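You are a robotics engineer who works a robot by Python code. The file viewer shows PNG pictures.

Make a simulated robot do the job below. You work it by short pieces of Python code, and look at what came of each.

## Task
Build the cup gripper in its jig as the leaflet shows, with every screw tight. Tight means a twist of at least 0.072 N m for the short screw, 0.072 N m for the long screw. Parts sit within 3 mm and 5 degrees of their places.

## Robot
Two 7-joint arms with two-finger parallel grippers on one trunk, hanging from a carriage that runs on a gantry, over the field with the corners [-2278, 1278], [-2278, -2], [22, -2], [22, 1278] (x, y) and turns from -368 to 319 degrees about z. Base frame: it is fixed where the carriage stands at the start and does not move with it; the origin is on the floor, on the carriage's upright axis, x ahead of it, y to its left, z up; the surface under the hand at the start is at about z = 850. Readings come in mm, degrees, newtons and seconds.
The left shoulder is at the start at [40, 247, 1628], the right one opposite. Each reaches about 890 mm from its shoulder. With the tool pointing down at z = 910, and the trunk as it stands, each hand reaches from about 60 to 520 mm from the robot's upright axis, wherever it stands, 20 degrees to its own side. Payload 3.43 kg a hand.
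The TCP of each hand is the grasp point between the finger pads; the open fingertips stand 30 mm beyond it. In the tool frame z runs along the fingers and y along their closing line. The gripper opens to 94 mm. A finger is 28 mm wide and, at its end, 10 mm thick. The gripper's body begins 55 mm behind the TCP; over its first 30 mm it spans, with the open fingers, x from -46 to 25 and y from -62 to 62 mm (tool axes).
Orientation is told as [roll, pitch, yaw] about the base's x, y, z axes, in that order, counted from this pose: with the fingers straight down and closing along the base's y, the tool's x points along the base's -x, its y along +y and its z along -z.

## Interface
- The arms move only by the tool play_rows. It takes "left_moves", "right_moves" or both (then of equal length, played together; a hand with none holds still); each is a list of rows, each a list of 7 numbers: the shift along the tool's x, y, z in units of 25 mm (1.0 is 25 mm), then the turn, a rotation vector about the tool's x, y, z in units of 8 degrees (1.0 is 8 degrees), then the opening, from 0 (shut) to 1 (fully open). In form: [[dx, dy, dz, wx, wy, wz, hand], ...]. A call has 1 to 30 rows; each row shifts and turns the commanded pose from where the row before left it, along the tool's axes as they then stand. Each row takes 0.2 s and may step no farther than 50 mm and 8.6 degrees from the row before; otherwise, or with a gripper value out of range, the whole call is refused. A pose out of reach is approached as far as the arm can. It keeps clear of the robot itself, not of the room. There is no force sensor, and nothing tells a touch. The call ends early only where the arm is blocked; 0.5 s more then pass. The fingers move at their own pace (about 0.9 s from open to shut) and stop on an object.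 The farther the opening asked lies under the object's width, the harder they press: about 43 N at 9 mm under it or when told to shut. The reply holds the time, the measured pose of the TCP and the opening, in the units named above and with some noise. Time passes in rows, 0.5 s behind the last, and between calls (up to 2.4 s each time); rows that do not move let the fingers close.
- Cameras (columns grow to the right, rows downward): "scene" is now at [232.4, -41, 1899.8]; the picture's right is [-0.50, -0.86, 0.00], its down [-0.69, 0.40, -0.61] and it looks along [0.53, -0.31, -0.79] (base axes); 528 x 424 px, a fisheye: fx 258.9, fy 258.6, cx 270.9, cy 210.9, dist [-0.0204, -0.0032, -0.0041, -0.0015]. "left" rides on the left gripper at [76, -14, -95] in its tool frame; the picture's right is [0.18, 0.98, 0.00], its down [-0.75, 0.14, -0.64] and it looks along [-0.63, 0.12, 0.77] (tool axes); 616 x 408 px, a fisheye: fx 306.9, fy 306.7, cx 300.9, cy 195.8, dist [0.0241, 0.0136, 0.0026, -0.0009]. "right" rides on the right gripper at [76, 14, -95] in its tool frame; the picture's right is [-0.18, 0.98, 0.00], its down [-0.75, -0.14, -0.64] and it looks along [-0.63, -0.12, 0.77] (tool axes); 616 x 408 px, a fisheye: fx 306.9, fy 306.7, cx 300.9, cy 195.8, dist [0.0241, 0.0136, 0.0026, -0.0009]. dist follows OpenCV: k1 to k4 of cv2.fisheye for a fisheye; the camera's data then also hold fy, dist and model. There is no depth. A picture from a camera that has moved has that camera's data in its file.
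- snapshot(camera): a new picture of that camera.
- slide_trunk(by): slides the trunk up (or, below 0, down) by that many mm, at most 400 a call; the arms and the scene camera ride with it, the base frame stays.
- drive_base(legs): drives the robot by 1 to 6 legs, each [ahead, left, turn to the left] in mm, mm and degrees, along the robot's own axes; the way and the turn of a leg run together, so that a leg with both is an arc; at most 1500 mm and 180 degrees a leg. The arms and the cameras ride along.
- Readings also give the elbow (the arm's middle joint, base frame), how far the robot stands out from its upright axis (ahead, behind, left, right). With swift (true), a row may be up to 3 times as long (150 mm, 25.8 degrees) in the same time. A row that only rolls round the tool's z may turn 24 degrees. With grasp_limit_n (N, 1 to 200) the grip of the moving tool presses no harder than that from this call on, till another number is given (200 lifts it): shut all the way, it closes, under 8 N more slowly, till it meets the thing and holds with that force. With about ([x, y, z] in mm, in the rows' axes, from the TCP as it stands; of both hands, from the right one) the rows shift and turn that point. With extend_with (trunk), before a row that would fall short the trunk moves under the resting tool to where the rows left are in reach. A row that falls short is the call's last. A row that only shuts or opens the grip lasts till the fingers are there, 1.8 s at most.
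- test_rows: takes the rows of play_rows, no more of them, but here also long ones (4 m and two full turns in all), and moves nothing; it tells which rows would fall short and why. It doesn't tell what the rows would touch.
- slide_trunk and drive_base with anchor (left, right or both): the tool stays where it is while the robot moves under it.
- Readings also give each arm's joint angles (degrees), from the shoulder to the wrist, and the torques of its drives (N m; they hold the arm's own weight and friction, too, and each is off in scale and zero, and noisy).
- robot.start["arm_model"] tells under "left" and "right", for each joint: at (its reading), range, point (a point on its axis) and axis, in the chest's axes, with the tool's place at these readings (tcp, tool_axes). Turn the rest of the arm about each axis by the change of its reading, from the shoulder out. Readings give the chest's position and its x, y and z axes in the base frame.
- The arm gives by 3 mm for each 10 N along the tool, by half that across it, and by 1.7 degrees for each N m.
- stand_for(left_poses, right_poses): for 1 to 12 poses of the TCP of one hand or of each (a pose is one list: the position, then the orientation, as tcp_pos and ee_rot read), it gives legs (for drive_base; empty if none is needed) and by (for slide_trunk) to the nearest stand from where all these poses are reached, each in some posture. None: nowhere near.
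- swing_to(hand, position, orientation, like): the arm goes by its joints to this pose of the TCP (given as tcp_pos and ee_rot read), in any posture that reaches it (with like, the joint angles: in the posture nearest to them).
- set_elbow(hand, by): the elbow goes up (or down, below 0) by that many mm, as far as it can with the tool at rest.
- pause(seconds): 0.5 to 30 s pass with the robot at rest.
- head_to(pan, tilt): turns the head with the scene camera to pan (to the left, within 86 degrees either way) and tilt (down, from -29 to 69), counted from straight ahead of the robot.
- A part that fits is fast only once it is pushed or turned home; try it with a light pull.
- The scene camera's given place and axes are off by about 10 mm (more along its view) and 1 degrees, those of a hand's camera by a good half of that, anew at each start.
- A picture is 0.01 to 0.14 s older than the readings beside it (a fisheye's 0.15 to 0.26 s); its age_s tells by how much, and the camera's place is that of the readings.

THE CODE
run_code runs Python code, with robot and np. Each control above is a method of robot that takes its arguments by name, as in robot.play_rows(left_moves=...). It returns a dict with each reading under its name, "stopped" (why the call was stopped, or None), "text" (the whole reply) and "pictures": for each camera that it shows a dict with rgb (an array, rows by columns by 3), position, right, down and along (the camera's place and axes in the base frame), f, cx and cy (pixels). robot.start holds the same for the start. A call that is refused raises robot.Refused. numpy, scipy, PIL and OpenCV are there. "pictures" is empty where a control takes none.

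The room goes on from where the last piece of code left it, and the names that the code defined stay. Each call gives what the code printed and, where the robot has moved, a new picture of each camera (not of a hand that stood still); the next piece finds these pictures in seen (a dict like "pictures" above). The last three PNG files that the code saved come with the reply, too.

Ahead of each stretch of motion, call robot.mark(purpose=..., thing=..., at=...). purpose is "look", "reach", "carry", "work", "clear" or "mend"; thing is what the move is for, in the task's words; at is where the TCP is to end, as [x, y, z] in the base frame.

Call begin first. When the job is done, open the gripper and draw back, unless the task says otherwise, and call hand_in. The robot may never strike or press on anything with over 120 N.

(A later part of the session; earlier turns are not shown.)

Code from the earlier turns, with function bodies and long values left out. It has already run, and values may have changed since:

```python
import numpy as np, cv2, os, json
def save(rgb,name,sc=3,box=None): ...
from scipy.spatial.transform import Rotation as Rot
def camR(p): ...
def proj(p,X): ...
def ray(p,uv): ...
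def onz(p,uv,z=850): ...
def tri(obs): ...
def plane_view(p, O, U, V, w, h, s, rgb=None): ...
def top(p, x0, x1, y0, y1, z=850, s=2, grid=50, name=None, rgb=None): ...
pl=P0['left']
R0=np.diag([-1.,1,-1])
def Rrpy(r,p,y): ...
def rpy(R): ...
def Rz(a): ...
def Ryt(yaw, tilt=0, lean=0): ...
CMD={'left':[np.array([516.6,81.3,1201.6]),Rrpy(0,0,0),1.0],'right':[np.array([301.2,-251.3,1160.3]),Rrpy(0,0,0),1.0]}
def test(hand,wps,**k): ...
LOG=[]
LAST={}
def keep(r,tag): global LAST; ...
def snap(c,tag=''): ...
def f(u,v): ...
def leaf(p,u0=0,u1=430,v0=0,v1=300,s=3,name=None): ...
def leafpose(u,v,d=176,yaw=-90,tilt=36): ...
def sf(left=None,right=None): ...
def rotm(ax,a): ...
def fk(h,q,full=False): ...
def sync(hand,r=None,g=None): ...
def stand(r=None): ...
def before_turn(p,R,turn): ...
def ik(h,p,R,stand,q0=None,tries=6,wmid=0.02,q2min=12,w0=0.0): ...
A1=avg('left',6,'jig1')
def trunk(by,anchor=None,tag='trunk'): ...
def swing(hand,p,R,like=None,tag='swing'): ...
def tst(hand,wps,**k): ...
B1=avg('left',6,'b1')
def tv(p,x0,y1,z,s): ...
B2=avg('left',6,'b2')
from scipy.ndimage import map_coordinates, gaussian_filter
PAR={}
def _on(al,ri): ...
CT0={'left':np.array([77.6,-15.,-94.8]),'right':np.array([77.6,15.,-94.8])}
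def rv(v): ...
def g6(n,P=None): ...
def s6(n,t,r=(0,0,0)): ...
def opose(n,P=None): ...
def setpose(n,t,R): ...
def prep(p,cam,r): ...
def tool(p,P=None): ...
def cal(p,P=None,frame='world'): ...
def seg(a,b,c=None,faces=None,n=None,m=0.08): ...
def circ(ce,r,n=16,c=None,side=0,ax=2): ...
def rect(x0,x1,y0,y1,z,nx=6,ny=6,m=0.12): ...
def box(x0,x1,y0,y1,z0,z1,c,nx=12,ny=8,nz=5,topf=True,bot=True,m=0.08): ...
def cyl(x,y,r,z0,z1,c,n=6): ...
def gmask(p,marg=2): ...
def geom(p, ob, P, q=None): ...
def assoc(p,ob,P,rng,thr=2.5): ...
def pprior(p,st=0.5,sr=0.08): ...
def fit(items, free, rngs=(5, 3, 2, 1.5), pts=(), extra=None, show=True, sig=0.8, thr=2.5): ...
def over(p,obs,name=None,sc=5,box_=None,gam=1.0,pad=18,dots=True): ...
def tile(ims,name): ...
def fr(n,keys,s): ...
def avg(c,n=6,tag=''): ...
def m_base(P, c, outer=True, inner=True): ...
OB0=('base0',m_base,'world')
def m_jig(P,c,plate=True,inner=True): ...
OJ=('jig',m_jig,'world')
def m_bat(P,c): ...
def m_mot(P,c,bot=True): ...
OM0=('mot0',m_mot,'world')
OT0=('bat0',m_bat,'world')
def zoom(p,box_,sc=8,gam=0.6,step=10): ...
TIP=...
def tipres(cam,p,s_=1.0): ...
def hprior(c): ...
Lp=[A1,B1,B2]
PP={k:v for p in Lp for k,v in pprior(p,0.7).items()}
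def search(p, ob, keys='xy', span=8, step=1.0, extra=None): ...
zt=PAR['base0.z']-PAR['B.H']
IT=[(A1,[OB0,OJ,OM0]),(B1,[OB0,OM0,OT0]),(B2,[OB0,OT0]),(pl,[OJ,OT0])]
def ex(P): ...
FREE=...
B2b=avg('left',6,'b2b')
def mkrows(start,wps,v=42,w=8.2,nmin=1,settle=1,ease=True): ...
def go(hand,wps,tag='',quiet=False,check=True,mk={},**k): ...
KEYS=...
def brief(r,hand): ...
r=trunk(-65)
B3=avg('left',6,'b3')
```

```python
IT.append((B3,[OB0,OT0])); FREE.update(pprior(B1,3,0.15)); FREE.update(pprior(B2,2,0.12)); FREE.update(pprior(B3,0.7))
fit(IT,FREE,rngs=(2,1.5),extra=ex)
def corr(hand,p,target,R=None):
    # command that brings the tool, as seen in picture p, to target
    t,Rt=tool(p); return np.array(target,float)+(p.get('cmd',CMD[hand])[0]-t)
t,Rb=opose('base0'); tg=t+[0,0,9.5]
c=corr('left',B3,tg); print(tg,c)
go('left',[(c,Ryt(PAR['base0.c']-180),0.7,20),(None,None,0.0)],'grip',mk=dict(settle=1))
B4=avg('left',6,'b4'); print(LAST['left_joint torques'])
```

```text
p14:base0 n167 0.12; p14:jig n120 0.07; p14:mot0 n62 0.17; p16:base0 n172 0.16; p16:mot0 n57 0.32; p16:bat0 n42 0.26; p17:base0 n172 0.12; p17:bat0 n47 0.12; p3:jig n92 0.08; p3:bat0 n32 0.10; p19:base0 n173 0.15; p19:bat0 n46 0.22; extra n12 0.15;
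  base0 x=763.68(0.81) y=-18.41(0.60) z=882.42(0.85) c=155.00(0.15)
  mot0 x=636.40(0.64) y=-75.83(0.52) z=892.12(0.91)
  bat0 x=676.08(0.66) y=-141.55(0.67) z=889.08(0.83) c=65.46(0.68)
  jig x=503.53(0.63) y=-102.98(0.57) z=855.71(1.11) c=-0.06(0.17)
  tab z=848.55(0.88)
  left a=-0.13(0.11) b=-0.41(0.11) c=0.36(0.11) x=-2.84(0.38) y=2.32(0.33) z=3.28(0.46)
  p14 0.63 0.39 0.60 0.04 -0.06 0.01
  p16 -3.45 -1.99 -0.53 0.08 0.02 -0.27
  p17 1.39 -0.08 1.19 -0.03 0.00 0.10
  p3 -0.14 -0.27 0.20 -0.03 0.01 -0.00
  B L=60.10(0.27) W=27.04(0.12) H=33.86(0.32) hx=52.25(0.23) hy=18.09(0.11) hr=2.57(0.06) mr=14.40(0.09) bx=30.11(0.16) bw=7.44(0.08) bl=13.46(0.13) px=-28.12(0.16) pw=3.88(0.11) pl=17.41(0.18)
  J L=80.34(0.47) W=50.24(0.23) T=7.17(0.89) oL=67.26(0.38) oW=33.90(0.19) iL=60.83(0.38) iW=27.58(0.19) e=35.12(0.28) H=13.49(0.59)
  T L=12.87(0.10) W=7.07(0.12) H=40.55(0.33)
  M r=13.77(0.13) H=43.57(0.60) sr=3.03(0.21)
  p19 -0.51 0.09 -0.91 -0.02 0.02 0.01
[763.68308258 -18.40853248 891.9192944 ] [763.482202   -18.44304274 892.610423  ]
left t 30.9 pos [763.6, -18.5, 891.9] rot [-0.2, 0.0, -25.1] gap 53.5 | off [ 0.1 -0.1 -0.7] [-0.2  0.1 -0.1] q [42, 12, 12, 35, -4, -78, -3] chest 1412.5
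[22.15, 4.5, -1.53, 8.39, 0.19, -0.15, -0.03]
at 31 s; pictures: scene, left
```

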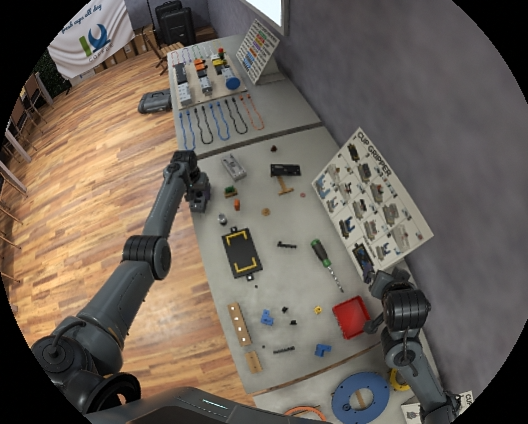

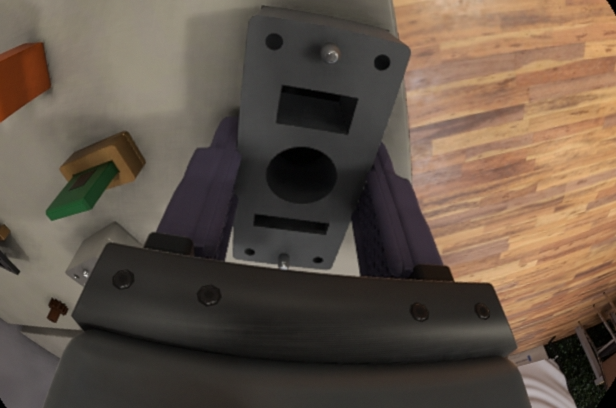

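```python
def geom(p,ob,P,q=None):
    name,fn,frame=ob[:3]; own=isinstance(frame,str) and frame==p['cam']; q=cal(p,P,'tool' if own else 'world')
    t,R=opose(name,P)
    if own: t=R0@t;R=R0@R
    elif isinstance(frame,dict): t0,Q=tool(frame,P);Q=Q@R0;t=t0+Q@t;R=Q@R
    elif frame!='world': t0,Q=opose(frame,P);t=t0+Q@t;R=Q@R
    E=fn(P,R.T@(q['position']-t))
    X=np.vstack([e[0] for e in E])@R.T+t;T=np.vstack([e[1] for e in E])@R.T;v=np.concatenate([e[2] for e in E])
    return q,X,T,v
def held_from_world(nh,nw,p):
    t,R=opose(nw);t0,Q=tool(p);Q=Q@R0;setpose(nh,Q.T@(t-t0),Q.T@R)
def tool_for(nh,t,R):
    # tool pose that puts the held pose nh at world pose t,R
    a,A=opose(nh);Q=R@A.T;return np.array(t,float)-Q@a,Q@R0
def m_baseh(P,c): return m_base(P,c)
m_baseh.nomask=True
held_from_world('baseH','base0',B4); print(g6('baseH'))
OBH=('baseH',m_baseh,'left')
fit([(B4,[OBH])],fr('baseH','xyzabc',3),rngs=(4,3,2,1.5))
# calibration: the held base is centred between the pads
IT+=[(B4,[OBH])];FREE.update({**fr('baseH','xzb',3),'baseH.y':(0,.1),'baseH.c':(180*np.sign(PAR['baseH.c']),.1),'baseH.a':(0,.1)})
fit(IT,FREE,rngs=(2,1.5),extra=ex)
R1_=Ryt(-70);
print(tst('left',[((763,-18,935),None,0),((700,-15,990),Ryt(-60),0),((600,-50,985),Ryt(-130),0),((503.5,-103,945),Ryt(-180),0)]))
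```

```text
(array([ 0.3304062 ,  0.36650227, -9.38442781]), array([-1.73854987e-01, -4.64869544e-03, -1.79834107e+02]))
p20:baseH n165 0.17;
  baseH x=-1.25(0.09) y=0.21(0.06) z=-9.23(0.15) a=-0.11(0.34) b=-0.20(0.13) c=-179.96(0.08)
p14:base0 n167 0.12; p14:jig n120 0.06; p14:mot0 n61 0.21; p16:base0 n172 0.17; p16:mot0 n57 0.26; p16:bat0 n42 0.27; p17:base0 n172 0.12; p17:bat0 n47 0.13; p3:jig n92 0.08; p3:bat0 n32 0.10; p19:base0 n173 0.13; p19:bat0 n46 0.16; p20:baseH n164 0.15; extra n12 0.14;
  base0 x=763.77(0.77) y=-18.58(0.55) z=882.36(0.81) c=154.98(0.12)
  mot0 x=636.52(0.62) y=-75.99(0.52) z=892.08(0.90)
  bat0 x=676.05(0.63) y=-141.72(0.66) z=889.05(0.81) c=65.41(0.68)
  jig x=503.49(0.62) y=-103.11(0.55) z=855.33(1.10) c=-0.07(0.15)
  tab z=848.49(0.86)
  left a=-0.14(0.10) b=-0.41(0.09) c=0.38(0.09) x=-2.79(0.38) y=2.15(0.23) z=3.26(0.45)
  p14 0.59 0.33 0.56 0.03 -0.05 0.01
  p16 -3.47 -2.00 -0.58 0.07 0.01 -0.28
  p17 1.46 -0.09 1.26 -0.03 0.00 0.10
  p3 -0.15 -0.27 0.20 -0.03 0.01 -0.01
  B L=60.17(0.25) W=27.06(0.12) H=33.85(0.32) hx=52.29(0.22) hy=18.10(0.09) hr=2.65(0.05) mr=14.45(0.07) bx=30.15(0.15) bw=7.47(0.07) bl=13.48(0.10) px=-28.12(0.15) pw=3.90(0.09) pl=17.46(0.15)
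  J L=80.52(0.47) W=50.32(0.23) T=6.84(0.89) oL=67.31(0.38) oW=33.92(0.19) iL=60.87(0.38) iW=27.60(0.19) e=35.14(0.28) H=13.73(0.59)
  T L=12.88(0.10) W=7.07(0.12) H=40.58(0.32)
  M r=13.86(0.13) H=43.59(0.60) sr=3.01(0.21)
  p19 -0.43 0.08 -0.87 -0.02 0.02 0.01
  baseH x=-1.19(0.40) z=-9.28(0.58) b=-0.21(0.16) y=0.05(0.09) c=-179.99(0.08) a=-0.01(0.10)
(25, 'every row is in reach')
at 31 s; pictures: scene
```

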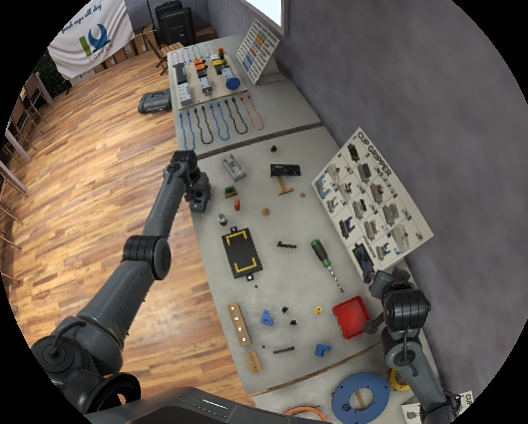

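```python
robot.mark(purpose='carry',thing='base',at=[502.3,-103,899])
go('left',[((763,-18,930),None,0),((705,-15,988),Ryt(-65),0),((620,-20,985),Ryt(-130),0),((535,-28,962),Ryt(-180),0)],'carry')
B5=avg('left',6,'b5')
fit([(B5,[OBH])],fr('baseH','xyzabc',3),rngs=(2,1.5))
over(B5,[OJ,OBH],'a.png',sc=3,box_=(150,0,616,300));
```

```text
left t 35.9 pos [533.9, -27.2, 962.4] rot [0.0, -0.1, 179.6] gap 53.5 | off [-1.1  0.8  0.4] [ 0.   0.1 -0.4] q [6, -12, 22, 103, -42, -110, -125] chest 1412.7
p21:baseH n173 0.16;
  baseH x=-1.03(0.07) y=0.09(0.06) z=-9.47(0.13) a=-0.27(0.35) b=-0.10(0.12) c=-180.00(0.08)
at 36 s; pictures: scene, left, a.png
```

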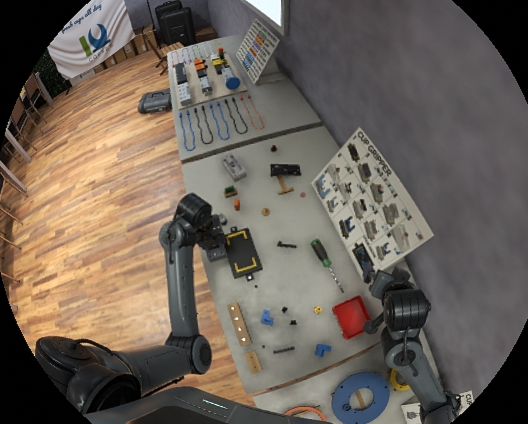

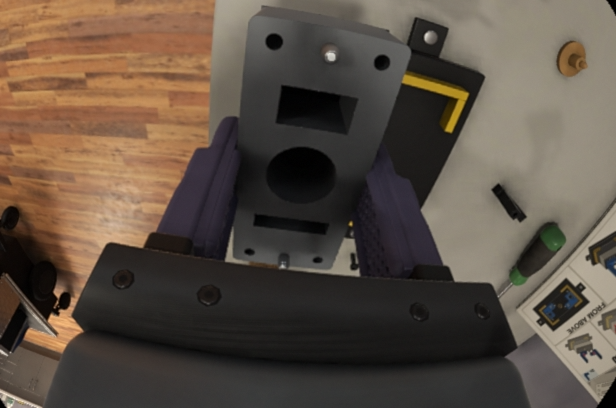

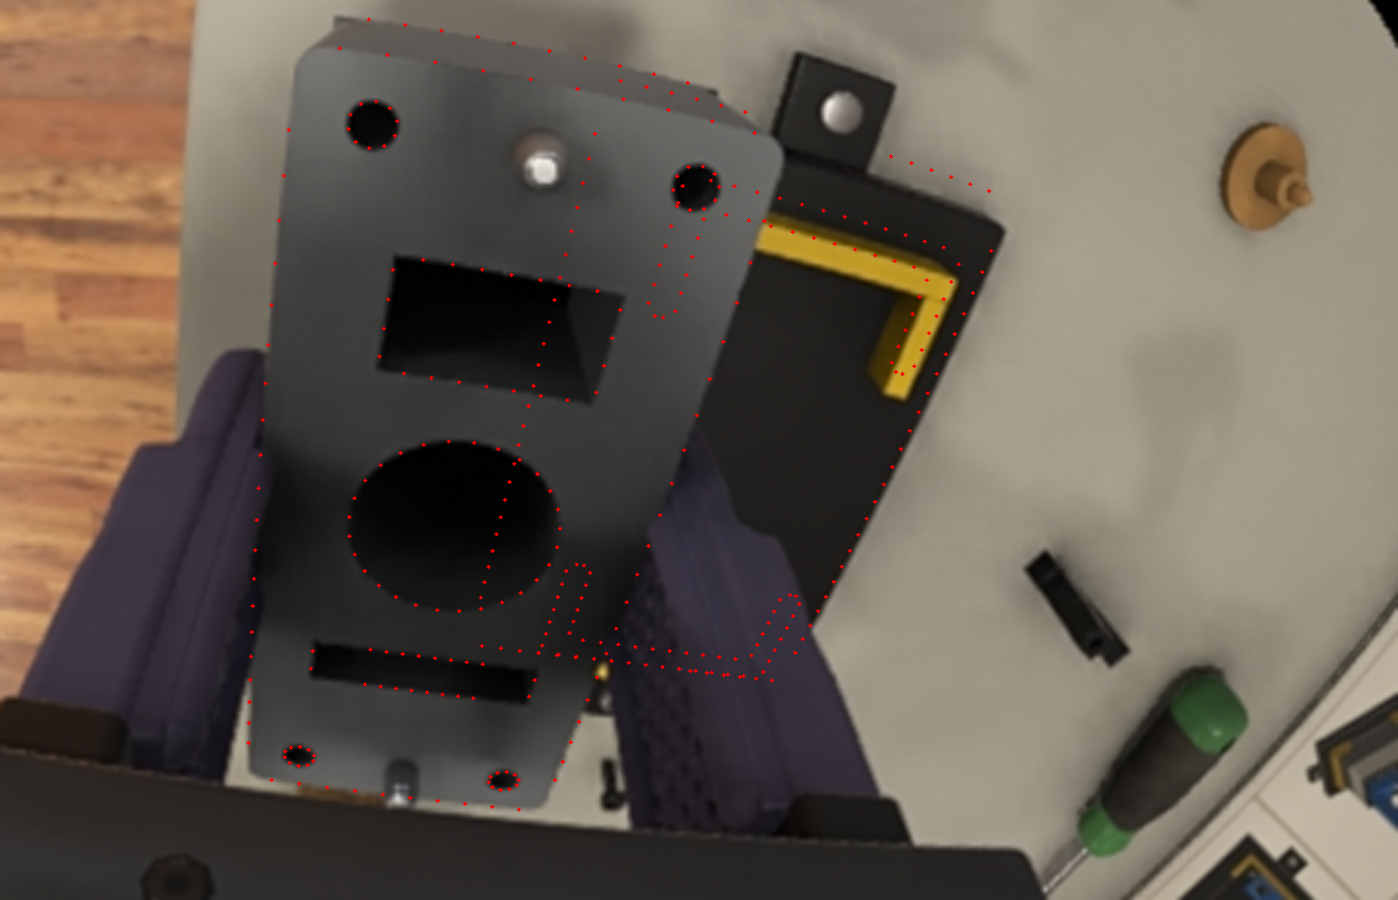

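```python
def occl(p,ob,pts=None,marg=3):
    if 'mask' not in p: p['mask']=gmask(p)
    q,X,T,v=geom(p,ob,PAR);m=np.zeros_like(p['mask']);cv2.fillConvexPoly(m,cv2.convexHull(np.round(proj(q,X)).astype(np.int32)),1)
    p['mask']=np.maximum(p['mask'],cv2.dilate(m,np.ones((2*marg+1,2*marg+1),np.uint8)))
def searchp(p,ob,span=9,step=1.0):
    # coarse search on the picture's own shift
    n=ob[0];t0=g6(n)[0];b=search(p,ob,span=span,step=step);d=g6(n)[0]-t0;s6(n,t0,g6(n)[1]);t,r=g6(p['id']);s6(p['id'],t-d,r);return d
occl(B5,OBH)
print(searchp(B5,OJ))
fit([(B5,[OJ])],pprior(B5,5,0.1),rngs=(3,2,1.5))
IT+=[(B5,[OJ,OBH])];FREE.update(pprior(B5,0.7))
SAVE=dict(PAR)
fit(IT,FREE,rngs=(2,1.5),extra=ex); print(tipres('left',B2)(PAR).round(1))
over(B5,[OJ,OBH],'a.png',sc=3,box_=(230,0,516,280));
```

```text
[-6. -2.  0.]
p21:jig n54 0.11;
  p21 5.63 0.60 -1.38 0.00 0.01 0.01
p14:base0 n167 0.13; p14:jig n120 0.07; p14:mot0 n61 0.19; p16:base0 n172 0.16; p16:mot0 n57 0.29; p16:bat0 n42 0.25; p17:base0 n172 0.12; p17:bat0 n47 0.12; p3:jig n92 0.09; p3:bat0 n32 0.15; p19:base0 n173 0.16; p19:bat0 n46 0.20; p20:baseH n165 0.17; p21:jig n54 0.09; p21:baseH n173 0.17; extra n12 0.17;
  base0 x=762.12(0.68) y=-18.37(0.50) z=883.17(0.79) c=154.97(0.12)
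  mot0 x=634.86(0.51) y=-75.74(0.46) z=893.21(0.86)
  bat0 x=674.42(0.52) y=-141.72(0.59) z=889.92(0.79) c=65.51(0.67)
  jig x=501.52(0.48) y=-103.01(0.47) z=857.97(0.89) c=-0.10(0.14)
  tab z=849.40(0.83)
  left a=0.01(0.10) b=-0.41(0.08) c=0.35(0.08) x=-2.44(0.37) y=2.17(0.22) z=2.30(0.41)
  p14 0.16 0.31 0.77 0.05 -0.07 -0.02
  p16 -4.28 -2.04 -0.16 0.07 -0.00 -0.29
  p17 0.67 -0.11 1.36 -0.05 -0.00 0.08
  p3 -0.45 -0.31 0.26 -0.04 0.03 -0.00
  B L=60.11(0.25) W=27.05(0.11) H=33.77(0.31) hx=52.22(0.21) hy=18.09(0.09) hr=2.68(0.04) mr=14.44(0.07) bx=30.12(0.14) bw=7.47(0.06) bl=13.48(0.09) px=-28.08(0.14) pw=3.91(0.08) pl=17.46(0.14)
  J L=79.97(0.38) W=49.96(0.21) T=8.57(0.77) oL=66.76(0.32) oW=33.73(0.18) iL=60.54(0.31) iW=27.48(0.18) e=34.91(0.25) H=13.67(0.38)
  T L=12.90(0.10) W=7.13(0.13) H=40.54(0.32)
  M r=13.86(0.13) H=43.82(0.59) sr=3.02(0.21)
  p19 -1.40 0.05 -0.84 -0.03 0.01 0.00
  baseH x=-1.76(0.37) z=-8.58(0.54) b=-0.26(0.13) y=0.03(0.09) c=-179.99(0.08) a=-0.01(0.09)
  p21 1.97 0.06 -0.47 0.01 -0.03 0.05
[ 0.9  1.2  1.   0.1 -0.3  0.1 -0.7  0.2]
at 36 s; pictures: a.png
```

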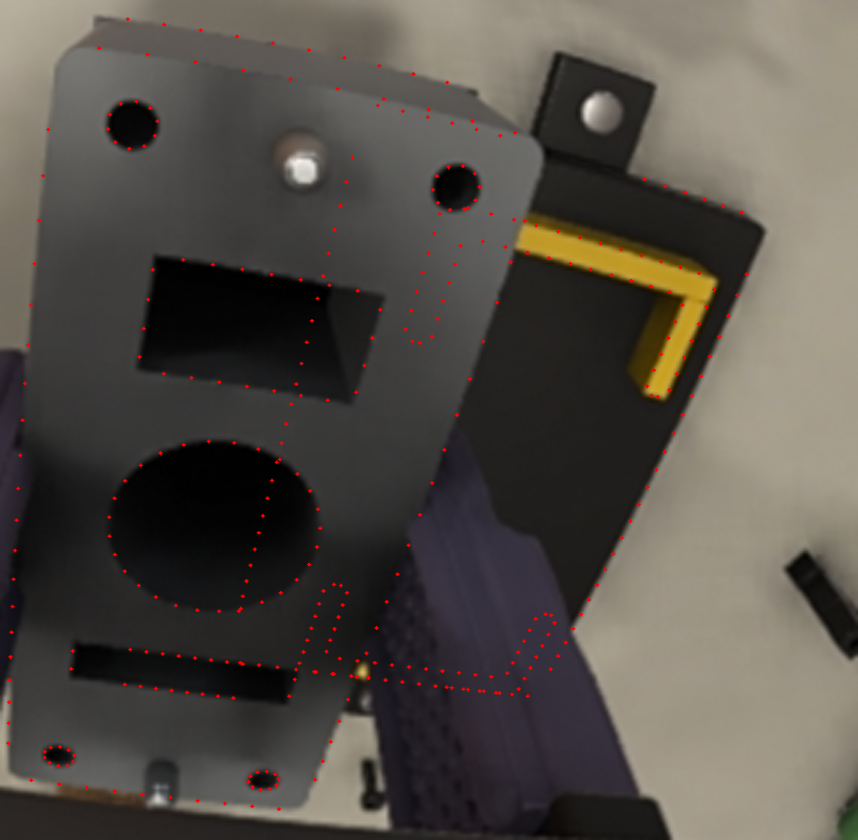

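```python
def place_cmd(hand,p,nh,t,R):
    # commanded pose that puts held pose nh at t,R, given where picture p shows the tool to be
    tt,RT=tool_for(nh,t,R);t0,Q=tool(p);c=p.get('cmd',CMD[hand])
    dR=RT@Q.T; return tt+(c[0]-t0),dR@c[1]
fit([(B5,[OJ])],pprior(B5,5,0.08),rngs=(2,1.5))
tj,Rj=opose('jig')
c,Rc=place_cmd('left',B5,'baseH',tj+[0,0,PAR['J.H']+3+PAR['B.H']],Rj); print(c,rpy(Rc))
go('left',[(c+[4,8,12],Rc,0),(c,Rc,0,20)],'hover',mk=dict(settle=2))
B6=avg('left',6,'b6'); s6(B6['id'],g6(B5['id'])[0])
fit([(B6,[OBH])],fr('baseH','xyzabc',0.3),rngs=(2,1.5)); occl(B6,OBH,marg=2)
fit([(B6,[OJ])],pprior(B6,3,0.08),rngs=(3,2,1.5))
def rel(p,nh,nw):
    a,A=opose(nh);t0,Q=tool(p);Q=Q@R0;t,R=opose(nw);d=R.T@(t0+Q@a-t);e=Rot.from_matrix(R.T@Q@A).as_rotvec(degrees=True);print('held in',nw,d.round(2),e.round(2));return d,e
rel(B6,'baseH','jig')
over(B6,[OJ],'a.png',sc=4,box_=(170,0,470,280),gam=0.7);
```

```text
p21:jig n54 0.08;
  p21 2.23 0.28 -0.19 0.00 0.00 0.01
[ 499.30114624 -103.2156035   917.28254102] [-3.19229370e-02 -2.00763001e-01 -1.79811448e+02]
left t 37.4 pos [497.6, -101.4, 917.3] rot [0.0, 0.1, 179.8] gap 53.6 | off [-1.7  1.8  0. ] [-0.  -0.3 -0.4] q [6, -7, 6, 94, -41, -101, -110] chest 1412.7
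p22:baseH n174 0.16;
  baseH x=-1.80(0.06) y=0.03(0.05) z=-8.52(0.11) a=-0.04(0.23) b=-0.32(0.10) c=-179.97(0.07)
p22:jig n46 0.12;
  p22 1.07 0.03 0.25 -0.00 0.00 0.00
held in jig [-1.32  0.6  50.93] [-0.04 -0.39 -0.06]
at 37 s; pictures: scene, left, a.png
```

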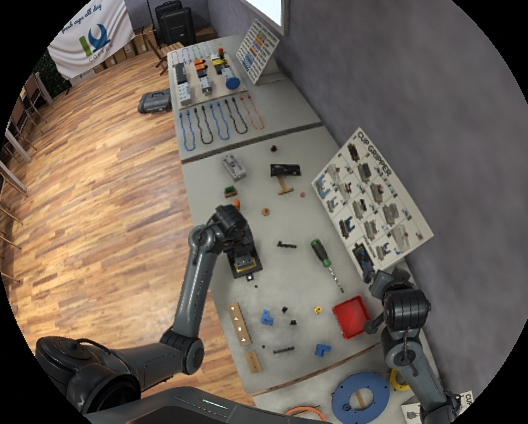

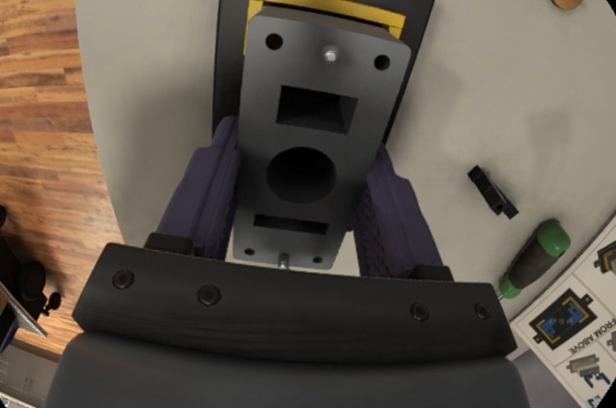

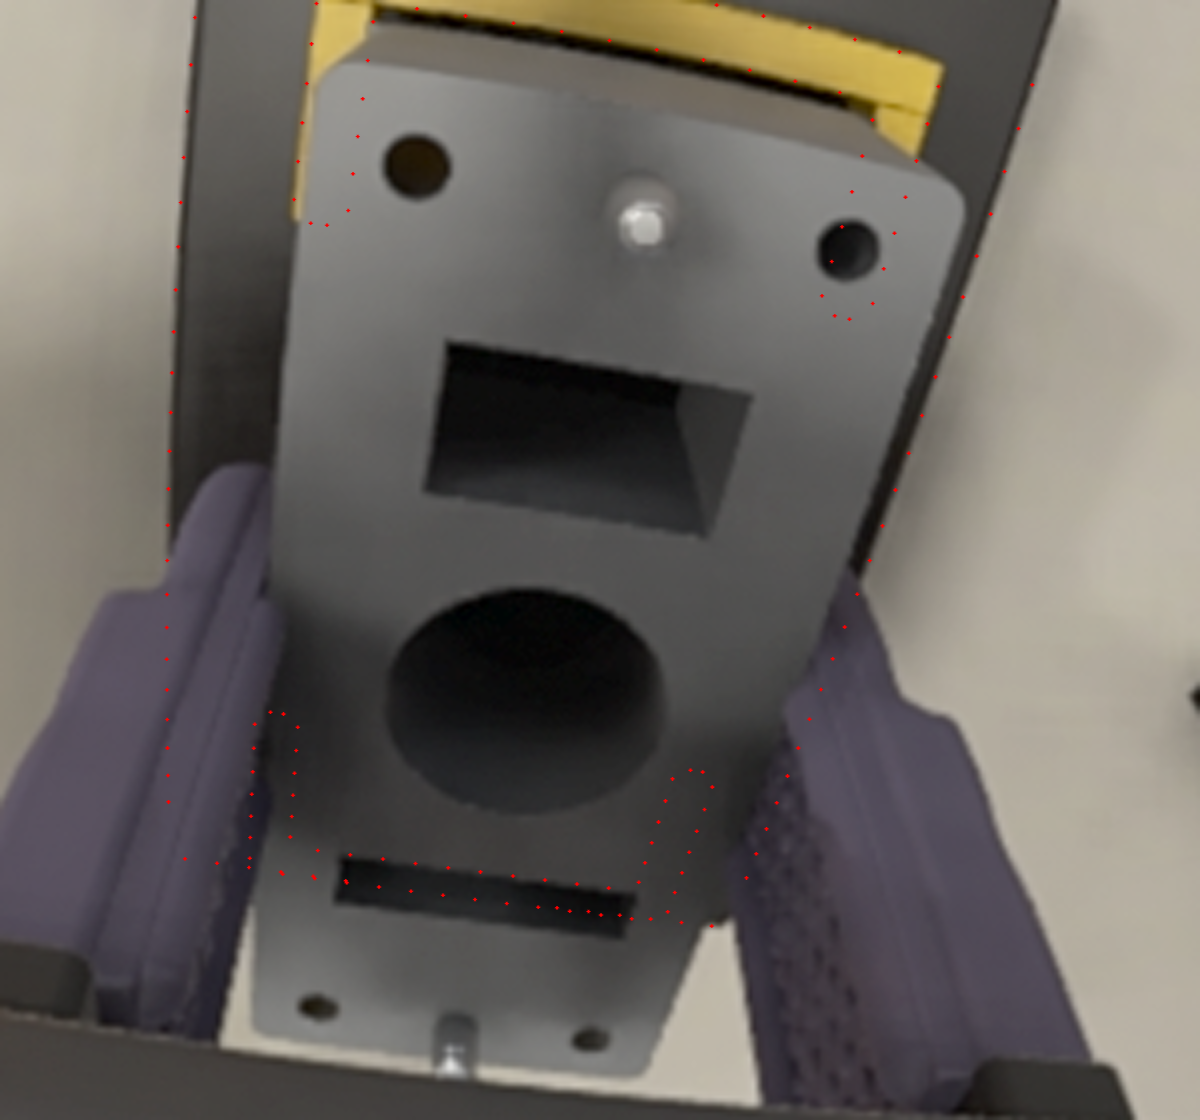

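```python
def nudge(hand,d,rot=None,g=None,v=10,settle=2,tag='nudge',**k):
    R=CMD[hand][1] if rot is None else rv(rot)@CMD[hand][1]
    return go(hand,[(CMD[hand][0]+np.array(d,float),R,g,v)],tag,mk=dict(settle=settle),check=False,**k)
nudge('left',(1.2,-0.6,-2.2),(0,0.25,0.05))
B7=avg('left',6,'b7'); s6(B7['id'],g6(B6['id'])[0]); occl(B7,OBH,marg=2)
fit([(B7,[OJ])],pprior(B7,3,0.08),rngs=(3,2,1.5)); rel(B7,'baseH','jig'); print(tool(B7)[0]-tool(B6)[0]);
```

```text
left t 38.4 pos [499.5, -102.8, 914.8] rot [-0.3, -0.6, 179.8] gap 53.6 | off [-1.   1.  -0.3] [ 0.3  0.1 -0.4] q [6, -7, 6, 93, -41, -101, -110] chest 1412.7
p23:jig n44 0.14;
  p23 1.09 0.12 -0.12 -0.00 0.00 0.01
held in jig [-0.68 -0.53 48.44] [ 0.23  0.25 -0.07]
[ 0.73285588 -1.17268232 -2.46392568]
at 38 s; pictures: scene
```

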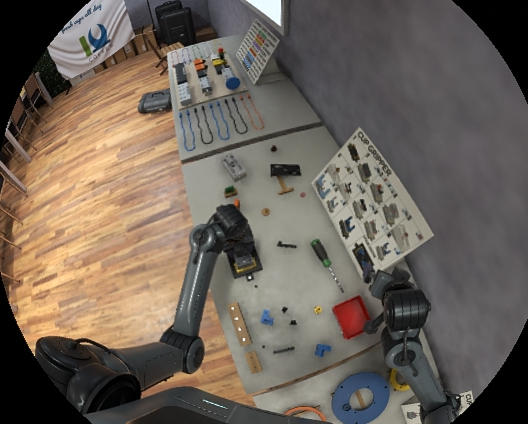

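```python
def rel(p,nh,nw,pt=(0,0,0),quiet=False):
    a,A=opose(nh);t0,Q=tool(p);Q=Q@R0;t,R=opose(nw);d=R.T@(t0+Q@(a+A@np.array(pt,float))-t);e=Rot.from_matrix(R.T@Q@A).as_rotvec(degrees=True)
    if not quiet: print('held point in',nw,d.round(2),'rot',e.round(2))
    return d,e
c=CMD['left'][0]
go('left',[(c+[0.8,0.3,0],None,None),(c+[0.8,0.3,-5],None,None,2.5)],mk=dict(settle=1),check=False)
B8=avg('left',6,'b8'); s6(B8['id'],g6(B7['id'])[0])
fit([(B8,[OBH])],fr('baseH','xyzabc',0.5),rngs=(2,1.5)); occl(B8,OBH,marg=2)
fit([(B8,[OJ])],pprior(B8,3,0.08),rngs=(3,2,1.5)); rel(B8,'baseH','jig',(0,0,-PAR['B.H'])); print(LAST['left_joint torques'])
```

```text
left t 39.3 pos [500.2, -102.5, 909.2] rot [-0.3, -0.6, 179.8] gap 53.6 | off [-1.1  1.  -0.9] [ 0.3  0.1 -0.4] q [6, -6, 6, 92, -41, -100, -109] chest 1412.6
p24:baseH n174 0.18;
  baseH x=-1.73(0.07) y=0.04(0.06) z=-8.64(0.13) a=-0.12(0.29) b=-0.19(0.12) c=-179.99(0.08)
p24:jig n39 0.17;
  p24 1.07 -0.02 1.47 -0.01 0.00 0.01
held point in jig [-0.31 -0.17 10.94] rot [ 0.13  0.36 -0.05]
[13.62, -1.78, -2.25, 9.37, 0.08, 0.09, -0.09]
at 39 s; pictures: scene, left
```

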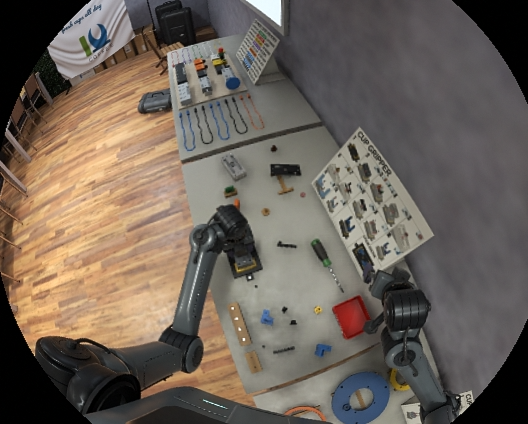

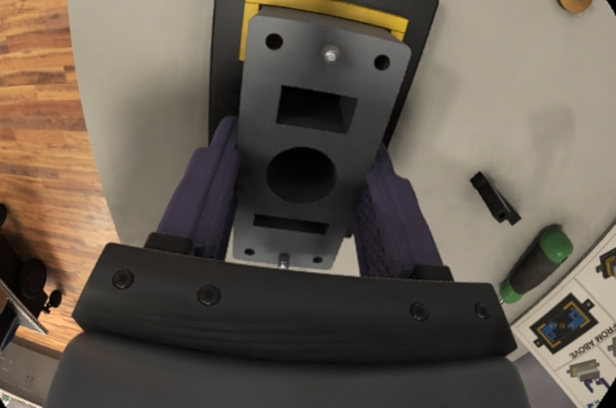

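```python
nudge('left',(0.1,0,-13.5),v=4,settle=1); print(LAST['left_joint torques'])
B9=avg('left',6,'b9'); s6(B9['id'],g6(B7['id'])[0])
fit([(B9,[OBH])],fr('baseH','xyzabc',0.5),rngs=(2,1.5)); occl(B9,OBH,marg=2)
fit([(B9,[OJ])],pprior(B9,3,0.08),rngs=(3,2,1.5)); rel(B9,'baseH','jig',(0,0,-PAR['B.H']));
```

```text
left t 40.4 pos [500.2, -102.6, 904.7] rot [-0.1, -0.1, 179.8] gap 53.3 | off [-1.2  0.9  8.1] [ 0.1 -0.4 -0.4] q [6, -5, 5, 91, -41, -99, -108] chest 1413.1
[9.19, 0.93, -1.74, 4.78, 0.66, 1.8, 0.1]
p25:baseH n174 0.17;
  baseH x=-1.72(0.08) y=0.02(0.05) z=-8.62(0.14) a=-0.16(0.29) b=-0.19(0.13) c=-180.00(0.08)
p25:jig n41 0.18;
  p25 1.16 0.09 -0.46 -0.00 -0.00 0.02
held point in jig [ 0.35 -0.46  3.92] rot [-0.01 -0.09 -0.06]
at 40 s; pictures: scene, left
```

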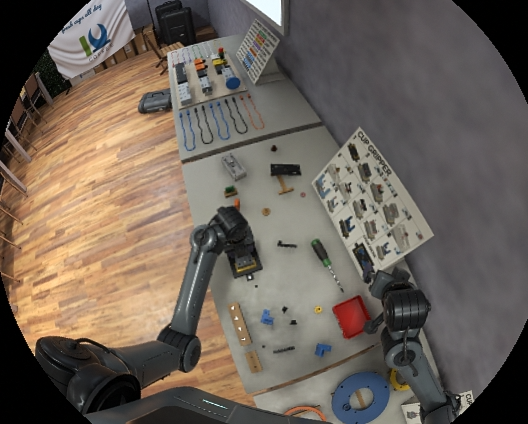

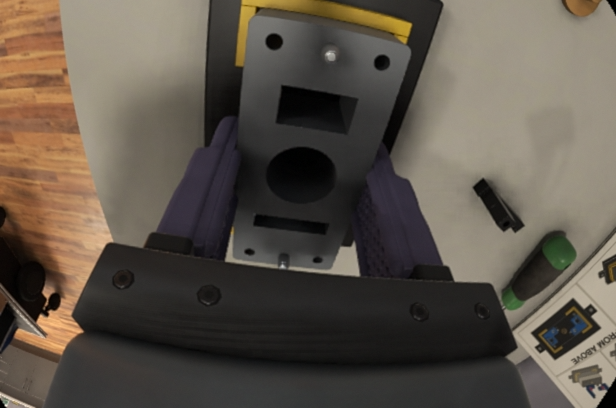

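```python
q=cal(B6,frame='tool');t,R=opose('baseH')
for d in (26,28,30,32): print(d,[proj(q,R0@(t+R@np.array([22.65,y,-d]))).round(1) for y in(-13.5,)])
PAR['J.H']-=4;PAR['J.T']+=4;PAR['jig.z']+=4
robot.mark(purpose='clear',thing='base',at=[520,-105,965])
c=CMD['left'][0]
go('left',[(c+[0,0,7.5],None,0),(None,None,0.72),(c+[0,0,40],None,0.72),((520,-105,965),Ryt(-172),0.6)],'rel',mk=dict(settle=2))
C1=avg('left',6,'c1')
s6('base',opose('jig')[0]+[0,0,PAR['B.H']],(0,0,0))
def m_basein(P,c): return m_base(P,c,outer=False)+rect(-P['B.L'],P['B.L'],-P['B.W'],P['B.W'],0,16,8)
OB=('base',m_basein,'world')
searchp(C1,OB,span=4); fit([(C1,[OB])],pprior(C1,3,0.08),rngs=(3,2,1.5))
over(C1,[OB,OJ],'a.png',sc=4,box_=(190,0,430,230),gam=0.7);
```

```text
26 [array([339.9, 106.7])]
28 [array([339.5, 104.9])]
30 [array([339. , 103.2])]
32 [array([338.6, 101.6])]
left t 42.6 pos [518.8, -103.8, 964.9] rot [0.1, 0.1, -172.2] gap 56.4 | off [-1.2  1.2 -0.1] [-0.1 -0.1 -0.2] q [9, -10, 10, 97, -38, -109, -108] chest 1412.7
p26:base n146 0.14;
  p26 1.57 1.15 0.13 0.00 0.02 -0.04
at 43 s; pictures: scene, left, a.png
```

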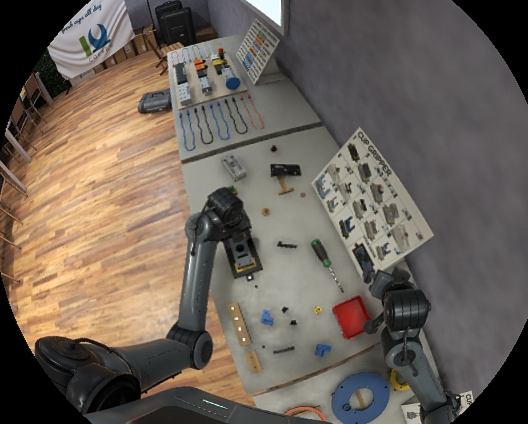

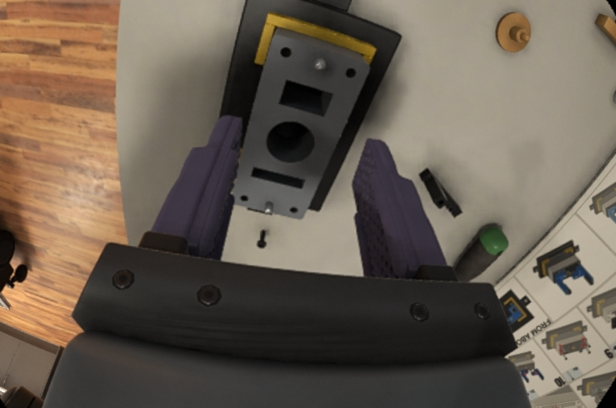

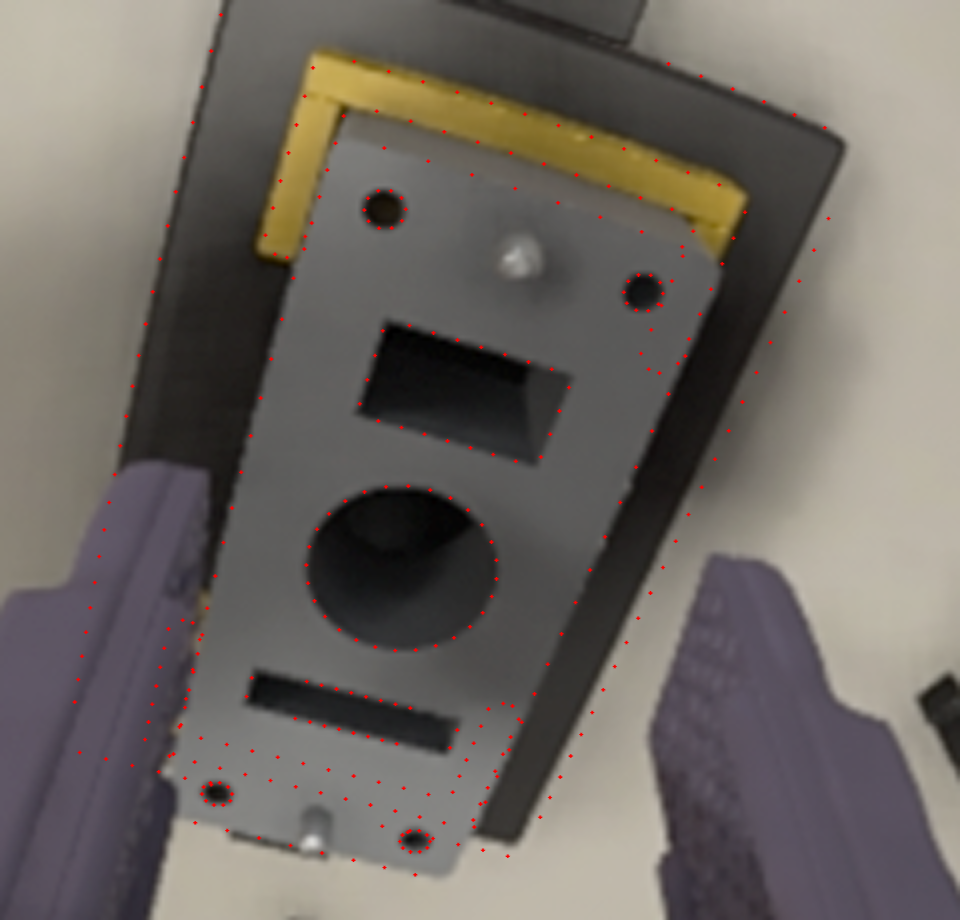

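```python
PAR['J.Z']=-4.
def m_jig(P,c,plate=True,inner=True,floor=False):
    E=[]
    if plate:
        L,W=P['J.L'],P['J.W'];T=P['J.T'];Z=P['J.Z']
        for s in(-1,1):
            z=-T if s*c[1]>W else Z; E.append(seg((-L,s*W,z),(L,s*W,z),n=24))
            z=-T if s*c[0]>L else Z
            for u in(-1,1): E.append(seg((s*L,u*16,z),(s*L,u*W,z),n=6))
    H=P['J.H']
    for s in(-1,1):
        E.append(seg((s*P['J.oL'],-P['J.oW'],H),(s*P['J.oL'],P['J.oW'],H),n=12))
        if inner: E.append(seg((s*P['J.iL'],-P['J.iW'],H),(s*P['J.iL'],P['J.iW'],H),n=10))
        if floor:
            E.append(seg((s*P['J.iL'],-P['J.iW']+4,0),(s*P['J.iL'],P['J.iW']-4,0),c,[(-s,0,0)],n=10))
        for u in(-1,1):
            E.append(seg((s*P['J.e'],u*P['J.oW'],H),(s*P['J.oL'],u*P['J.oW'],H),n=7))
            if inner: E.append(seg((s*P['J.e'],u*P['J.iW'],H),(s*P['J.iL'],u*P['J.iW'],H),n=6))
            E.append(seg((s*P['J.e'],u*P['J.iW'],H),(s*P['J.e'],u*P['J.oW'],H),n=2,m=0.35))
            if floor:
                e=seg((s*P['J.e'],u*P['J.iW'],0),(s*(P['J.iL']-6),u*P['J.iW'],0),n=6);E.append((e[0],e[1],e[2]&(u*(P['J.iW']*u-c[1])>50)))
    return E
OJ=('jig',m_jig,'world');OJF=('jig',lambda P,c:m_jig(P,c,floor=True),'world')
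tile([over(A1,[OJF],sc=8,box_=(375,55,475,140),gam=0.6),over(B5,[OJF],sc=8,box_=(400,50,495,150),gam=0.6)],'a.png')
```

```text
at 43 s; pictures: a.png
```

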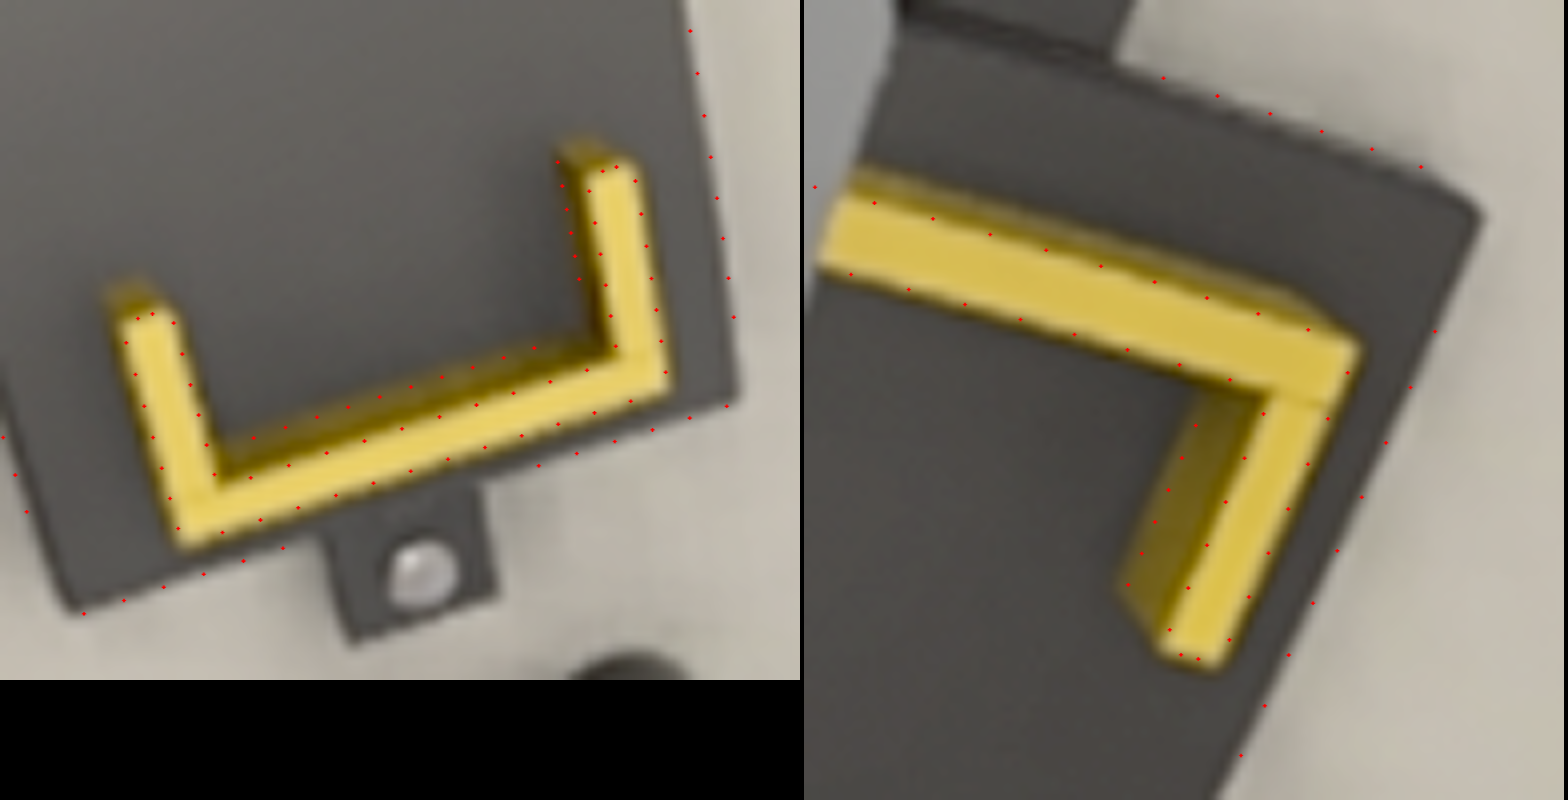

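```python
PAR['F.x']=0.;PAR['F.z']=30.
def tipres(cam,p,s_=1.0):
    def f(P):
        q=cal(p,P,'tool');return np.concatenate([(proj(q,[P['F.x']+sx*P['F.w'],sy*P['F.y'],P['F.z']])-uv)/s_ for (sx,sy),uv in TIP[cam].items()])
    return f
PAR.update({'J.Z':0,'J.L':79,'J.W':49,'J.T':12,'J.H':10})
occl(C1,OB); C1m=C1['mask'].copy()
def m_basetop(P,c): return m_basein(P,c)
m_basetop.nomask=True
OBn=('base',lambda P,c:m_base(P,c,outer=False),'world');OBn[1].nomask=True
IT=[(A1,[OB0,OJF,OM0]),(B1,[OB0,OM0,OT0]),(B2,[OB0,OT0]),(pl,[OJ,OT0]),(B3,[OB0,OT0]),(B4,[OBH]),(B5,[OJF,OBH]),(B6,[OJ]),(B7,[OJ]),(C1,[OJ,OBn])]
FREE.update({**pprior(B6,.6),**pprior(B7,.6),**pprior(C1,.6),**fr('base','xyzc',2),'F.x':(0,2),'F.z':(30,.7),'F.w':1,'tab.z':(850,1),'left.f':(0,0.3)})
def ex(P): return np.r_[tipres('left',B2,.5)(P),np.array([P['base0.z']-P['B.H'],P['mot0.z']-P['M.H'],P['bat0.z']-P['T.H'],P['jig.z']-P['J.T']])/0.1-P['tab.z']/0.1,(P['base.z']-P['B.H']-P['jig.z'])/0.1]
fit(IT,FREE,rngs=(2.5,2,1.5),extra=ex);
```

```text
p14:base0 n167 0.13; p14:jig n138 0.20; p14:mot0 n61 0.20; p16:base0 n172 0.18; p16:mot0 n57 0.29; p16:bat0 n42 0.28; p17:base0 n172 0.12; p17:bat0 n47 0.10; p3:jig n92 0.11; p3:bat0 n32 0.20; p19:base0 n173 0.15; p19:bat0 n46 0.19; p20:baseH n165 0.17; p21:jig n60 0.19; p21:baseH n173 0.17; p22:jig n45 0.07; p23:jig n46 0.09; p26:jig n82 0.15; p26:base n110 0.09; extra n13 0.15;
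  base0 x=762.34(0.56) y=-17.92(0.45) z=883.35(0.66) c=155.00(0.11)
  mot0 x=634.81(0.45) y=-75.38(0.36) z=893.36(0.80)
  bat0 x=674.36(0.44) y=-141.80(0.47) z=889.88(0.69) c=65.55(0.67)
  jig x=501.30(0.37) y=-103.01(0.28) z=860.29(0.70) c=-0.03(0.11)
  tab z=849.28(0.66)
  left a=-0.12(0.09) b=-0.41(0.08) c=0.35(0.07) x=-1.40(0.51) y=2.18(0.21) z=2.71(0.65) f=-0.17(0.18)
  p14 0.95 0.31 0.35 0.03 -0.06 -0.04
  p16 -3.77 -2.03 0.28 0.06 0.01 -0.30
  p17 1.38 0.04 1.97 -0.05 0.02 0.10
  p3 -0.23 -0.55 0.20 -0.05 0.02 0.03
  B L=60.28(0.22) W=27.12(0.10) H=34.05(0.30) hx=52.40(0.18) hy=18.15(0.08) hr=2.67(0.04) mr=14.48(0.06) bx=30.23(0.12) bw=7.49(0.05) bl=13.52(0.08) px=-28.16(0.12) pw=3.92(0.07) pl=17.52(0.12)
  J L=79.33(0.33) W=49.30(0.16) T=11.02(0.53) oL=66.52(0.28) oW=33.41(0.13) iL=60.43(0.27) iW=27.51(0.15) e=34.73(0.24) H=12.34(0.31)
  T L=12.93(0.09) W=7.24(0.14) H=40.61(0.32)
  M r=13.83(0.14) H=44.07(0.58) sr=3.03(0.21)
  p19 -0.55 0.14 -0.35 -0.02 0.01 0.01
  baseH x=-2.49(0.41) z=-8.93(0.63) b=-0.16(0.13) y=0.09(0.08) c=-179.99(0.08) a=-0.02(0.09)
  p21 0.68 -0.07 -0.06 -0.01 0.00 0.02
  p22 -0.23 -0.04 0.46 -0.00 0.00 0.01
  p23 -0.23 0.07 0.21 -0.01 0.00 0.02
  p26 -0.03 0.24 -0.55 0.00 -0.00 -0.04
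  base x=500.42(0.42) y=-103.96(0.31) z=894.36(0.73) c=0.13(0.16)
  F x=1.55(0.40) z=29.38(0.57) w=13.45(0.14)
at 43 s; pictures: none, as the robot has not moved
```

```python
PAR.update({'B.L':60,'B.W':27,'B.hx':52,'B.hy':18,'B.bx':30,'B.px':-28,'left.f':0})
for k in('B.L','B.W','B.hx','B.hy','B.bx','B.px','left.f'): FREE.pop(k)
o=fit(IT,FREE,rngs=(1.5,),extra=ex,show=False); print({k:round(v[0],2) for k,v in o.items() if k.split('.')[0] in('left','F','base','bat0','tab','mot0','B','T','M')})
def shot(hand,tag='',n=6):
    p=avg(hand,n,tag); p['cmd']=[CMD[hand][0].copy(),CMD[hand][1].copy(),CMD[hand][2]]; return p
t,R=opose('bat0'); yaw=PAR['bat0.c']-180
robot.mark(purpose='reach',thing='battery',at=[float(t[0]),float(t[1]),912])
go('left',[((600,-135,975),Ryt(-150),0.5),(t+[0,0,52],Ryt(yaw),0.47)],'bat',mk=dict(settle=2))
D1=shot('left','bat1')
searchp(D1,OT0,span=4); fit([(D1,[OT0])],{**pprior(D1,2,0.08),'bat0.c':1},rngs=(3,2,1.5)); print(tool(D1)[0])
over(D1,[OT0],'a.png',sc=6);
```

```text
{'mot0.x': np.float64(634.74), 'mot0.y': np.float64(-75.31), 'mot0.z': np.float64(893.42), 'bat0.x': np.float64(674.26), 'bat0.y': np.float64(-141.57), 'bat0.z': np.float64(889.77), 'bat0.c': np.float64(65.75), 'tab.z': np.float64(849.36), 'left.a': np.float64(-0.04), 'left.b': np.float64(-0.38), 'left.c': np.float64(0.34), 'left.x': np.float64(-1.51), 'left.y': np.float64(2.15), 'left.z': np.float64(2.76), 'B.H': np.float64(34.08), 'B.hr': np.float64(2.64), 'B.mr': np.float64(14.4), 'B.bw': np.float64(7.45), 'B.bl': np.float64(13.47), 'B.pw': np.float64(3.9), 'B.pl': np.float64(17.43), 'T.L': np.float64(12.89), 'T.W': np.float64(7.24), 'T.H': np.float64(40.43), 'M.r': np.float64(13.78), 'M.H': np.float64(44.06), 'M.sr': np.float64(3.02), 'base.x': np.float64(500.7), 'base.y':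 np.float64(-103.87), 'base.z': np.float64(894.48), 'base.c': np.float64(0.16), 'F.x': np.float64(1.49), 'F.z': np.float64(29.66), 'F.w': np.float64(13.44)}
left t 45.0 pos [673.1, -140.6, 941.0] rot [-0.2, -0.1, -114.6] gap 44.6 | off [-1.2  1.  -0.8] [-0.   0.2 -0.4] q [34, 1, 3, 58, -11, -92, -72] chest 1412.7
p27:bat0 n38 0.27;
  p27 0.13 0.97 -0.01 0.01 -0.00 0.00
  bat0 c=65.70(0.78)
[ 672.98123946 -140.92653641  941.27605502]
at 45 s; pictures: scene, left, a.png
```

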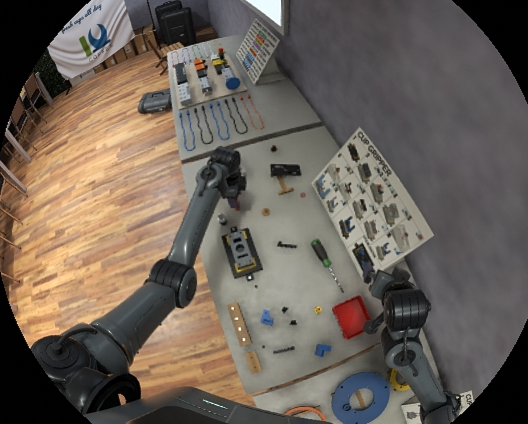

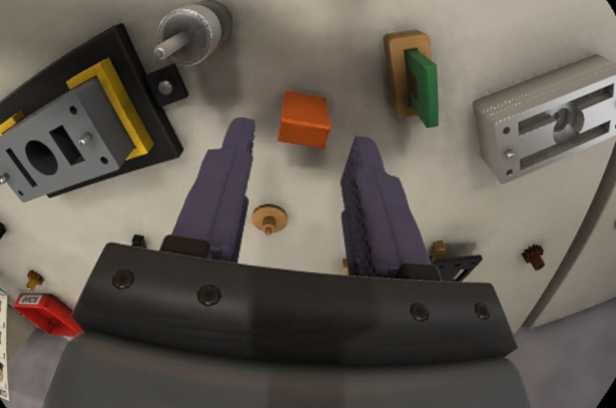

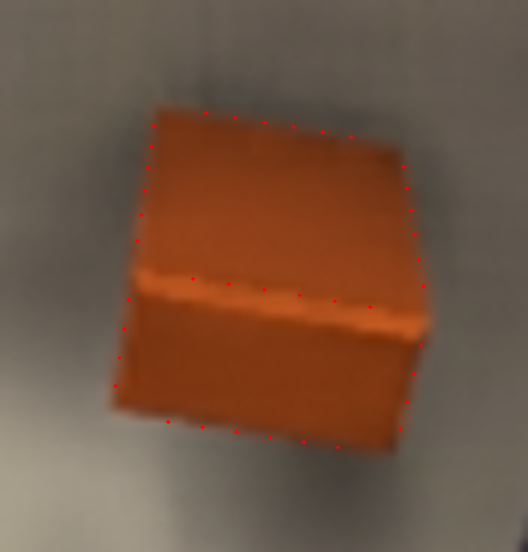

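```python
t,R=opose('bat0'); c=corr('left',D1,t+[0,0,22.2]); 
go('left',[(c,None,0.40,20),(None,None,0.0)],'grip',mk=dict(settle=2),check=False)
D2=shot('left','bat2'); s6(D2['id'],g6(D1['id'])[0])
def nomask(f):
    g=lambda P,c:f(P,c); g.nomask=True; return g
def m_bath(P,c):
    W,L,H=P['T.W'],P['T.L'],P['T.H'];s=np.sign(c[0])
    return [seg((s*W,-L,-H),(s*W,L,-H),n=12),seg((-s*W,-L,0),(-s*W,L,0),n=12),seg((s*W,-L,-H),(s*W,-L,0),n=12),seg((s*W,L,-H),(s*W,L,0),n=12),seg((-W,-L,0),(W,-L,0),n=4,m=.2),seg((-W,L,0),(W,L,0),n=4,m=.2)]
held_from_world('batH','bat0',D2); OTH=('batH',nomask(m_bath),'left'); print(g6('batH'))
fit([(D2,[OTH])],{**fr('batH','xy',2),'batH.z':0.5,**fr('batH','abc',.5),'T.W':0.3,'T.L':.3},rngs=(3,2,1.5))
tile([over(D2,[OTH],sc=6),zoom(D1,(5,255,90,345),6,0.8),zoom(D1,(510,235,560,280),9,0.6)],'a.png')
```

```text
left t 46.9 pos [673.8, -141.1, 912.3] rot [-0.2, 0.0, -114.6] gap 25.0 | off [-1.7  1.1 -0.2] [ 0.1  0.2 -0.4] q [34, 2, 2, 53, -11, -87, -71] chest 1412.7
(array([  0.75180977,   1.25292274, -22.53913265]), array([-2.01143143e-01, -2.27740206e-03, -1.79709832e+02]))
p28:batH n52 0.15;
  batH x=0.56(0.35) y=0.40(0.17) z=-22.61(0.48) a=-0.12(0.37) b=0.01(0.45) c=-179.83(0.44)
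  T W=7.20(0.16) L=12.78(0.12)
at 47 s; pictures: scene, left, a.png
```

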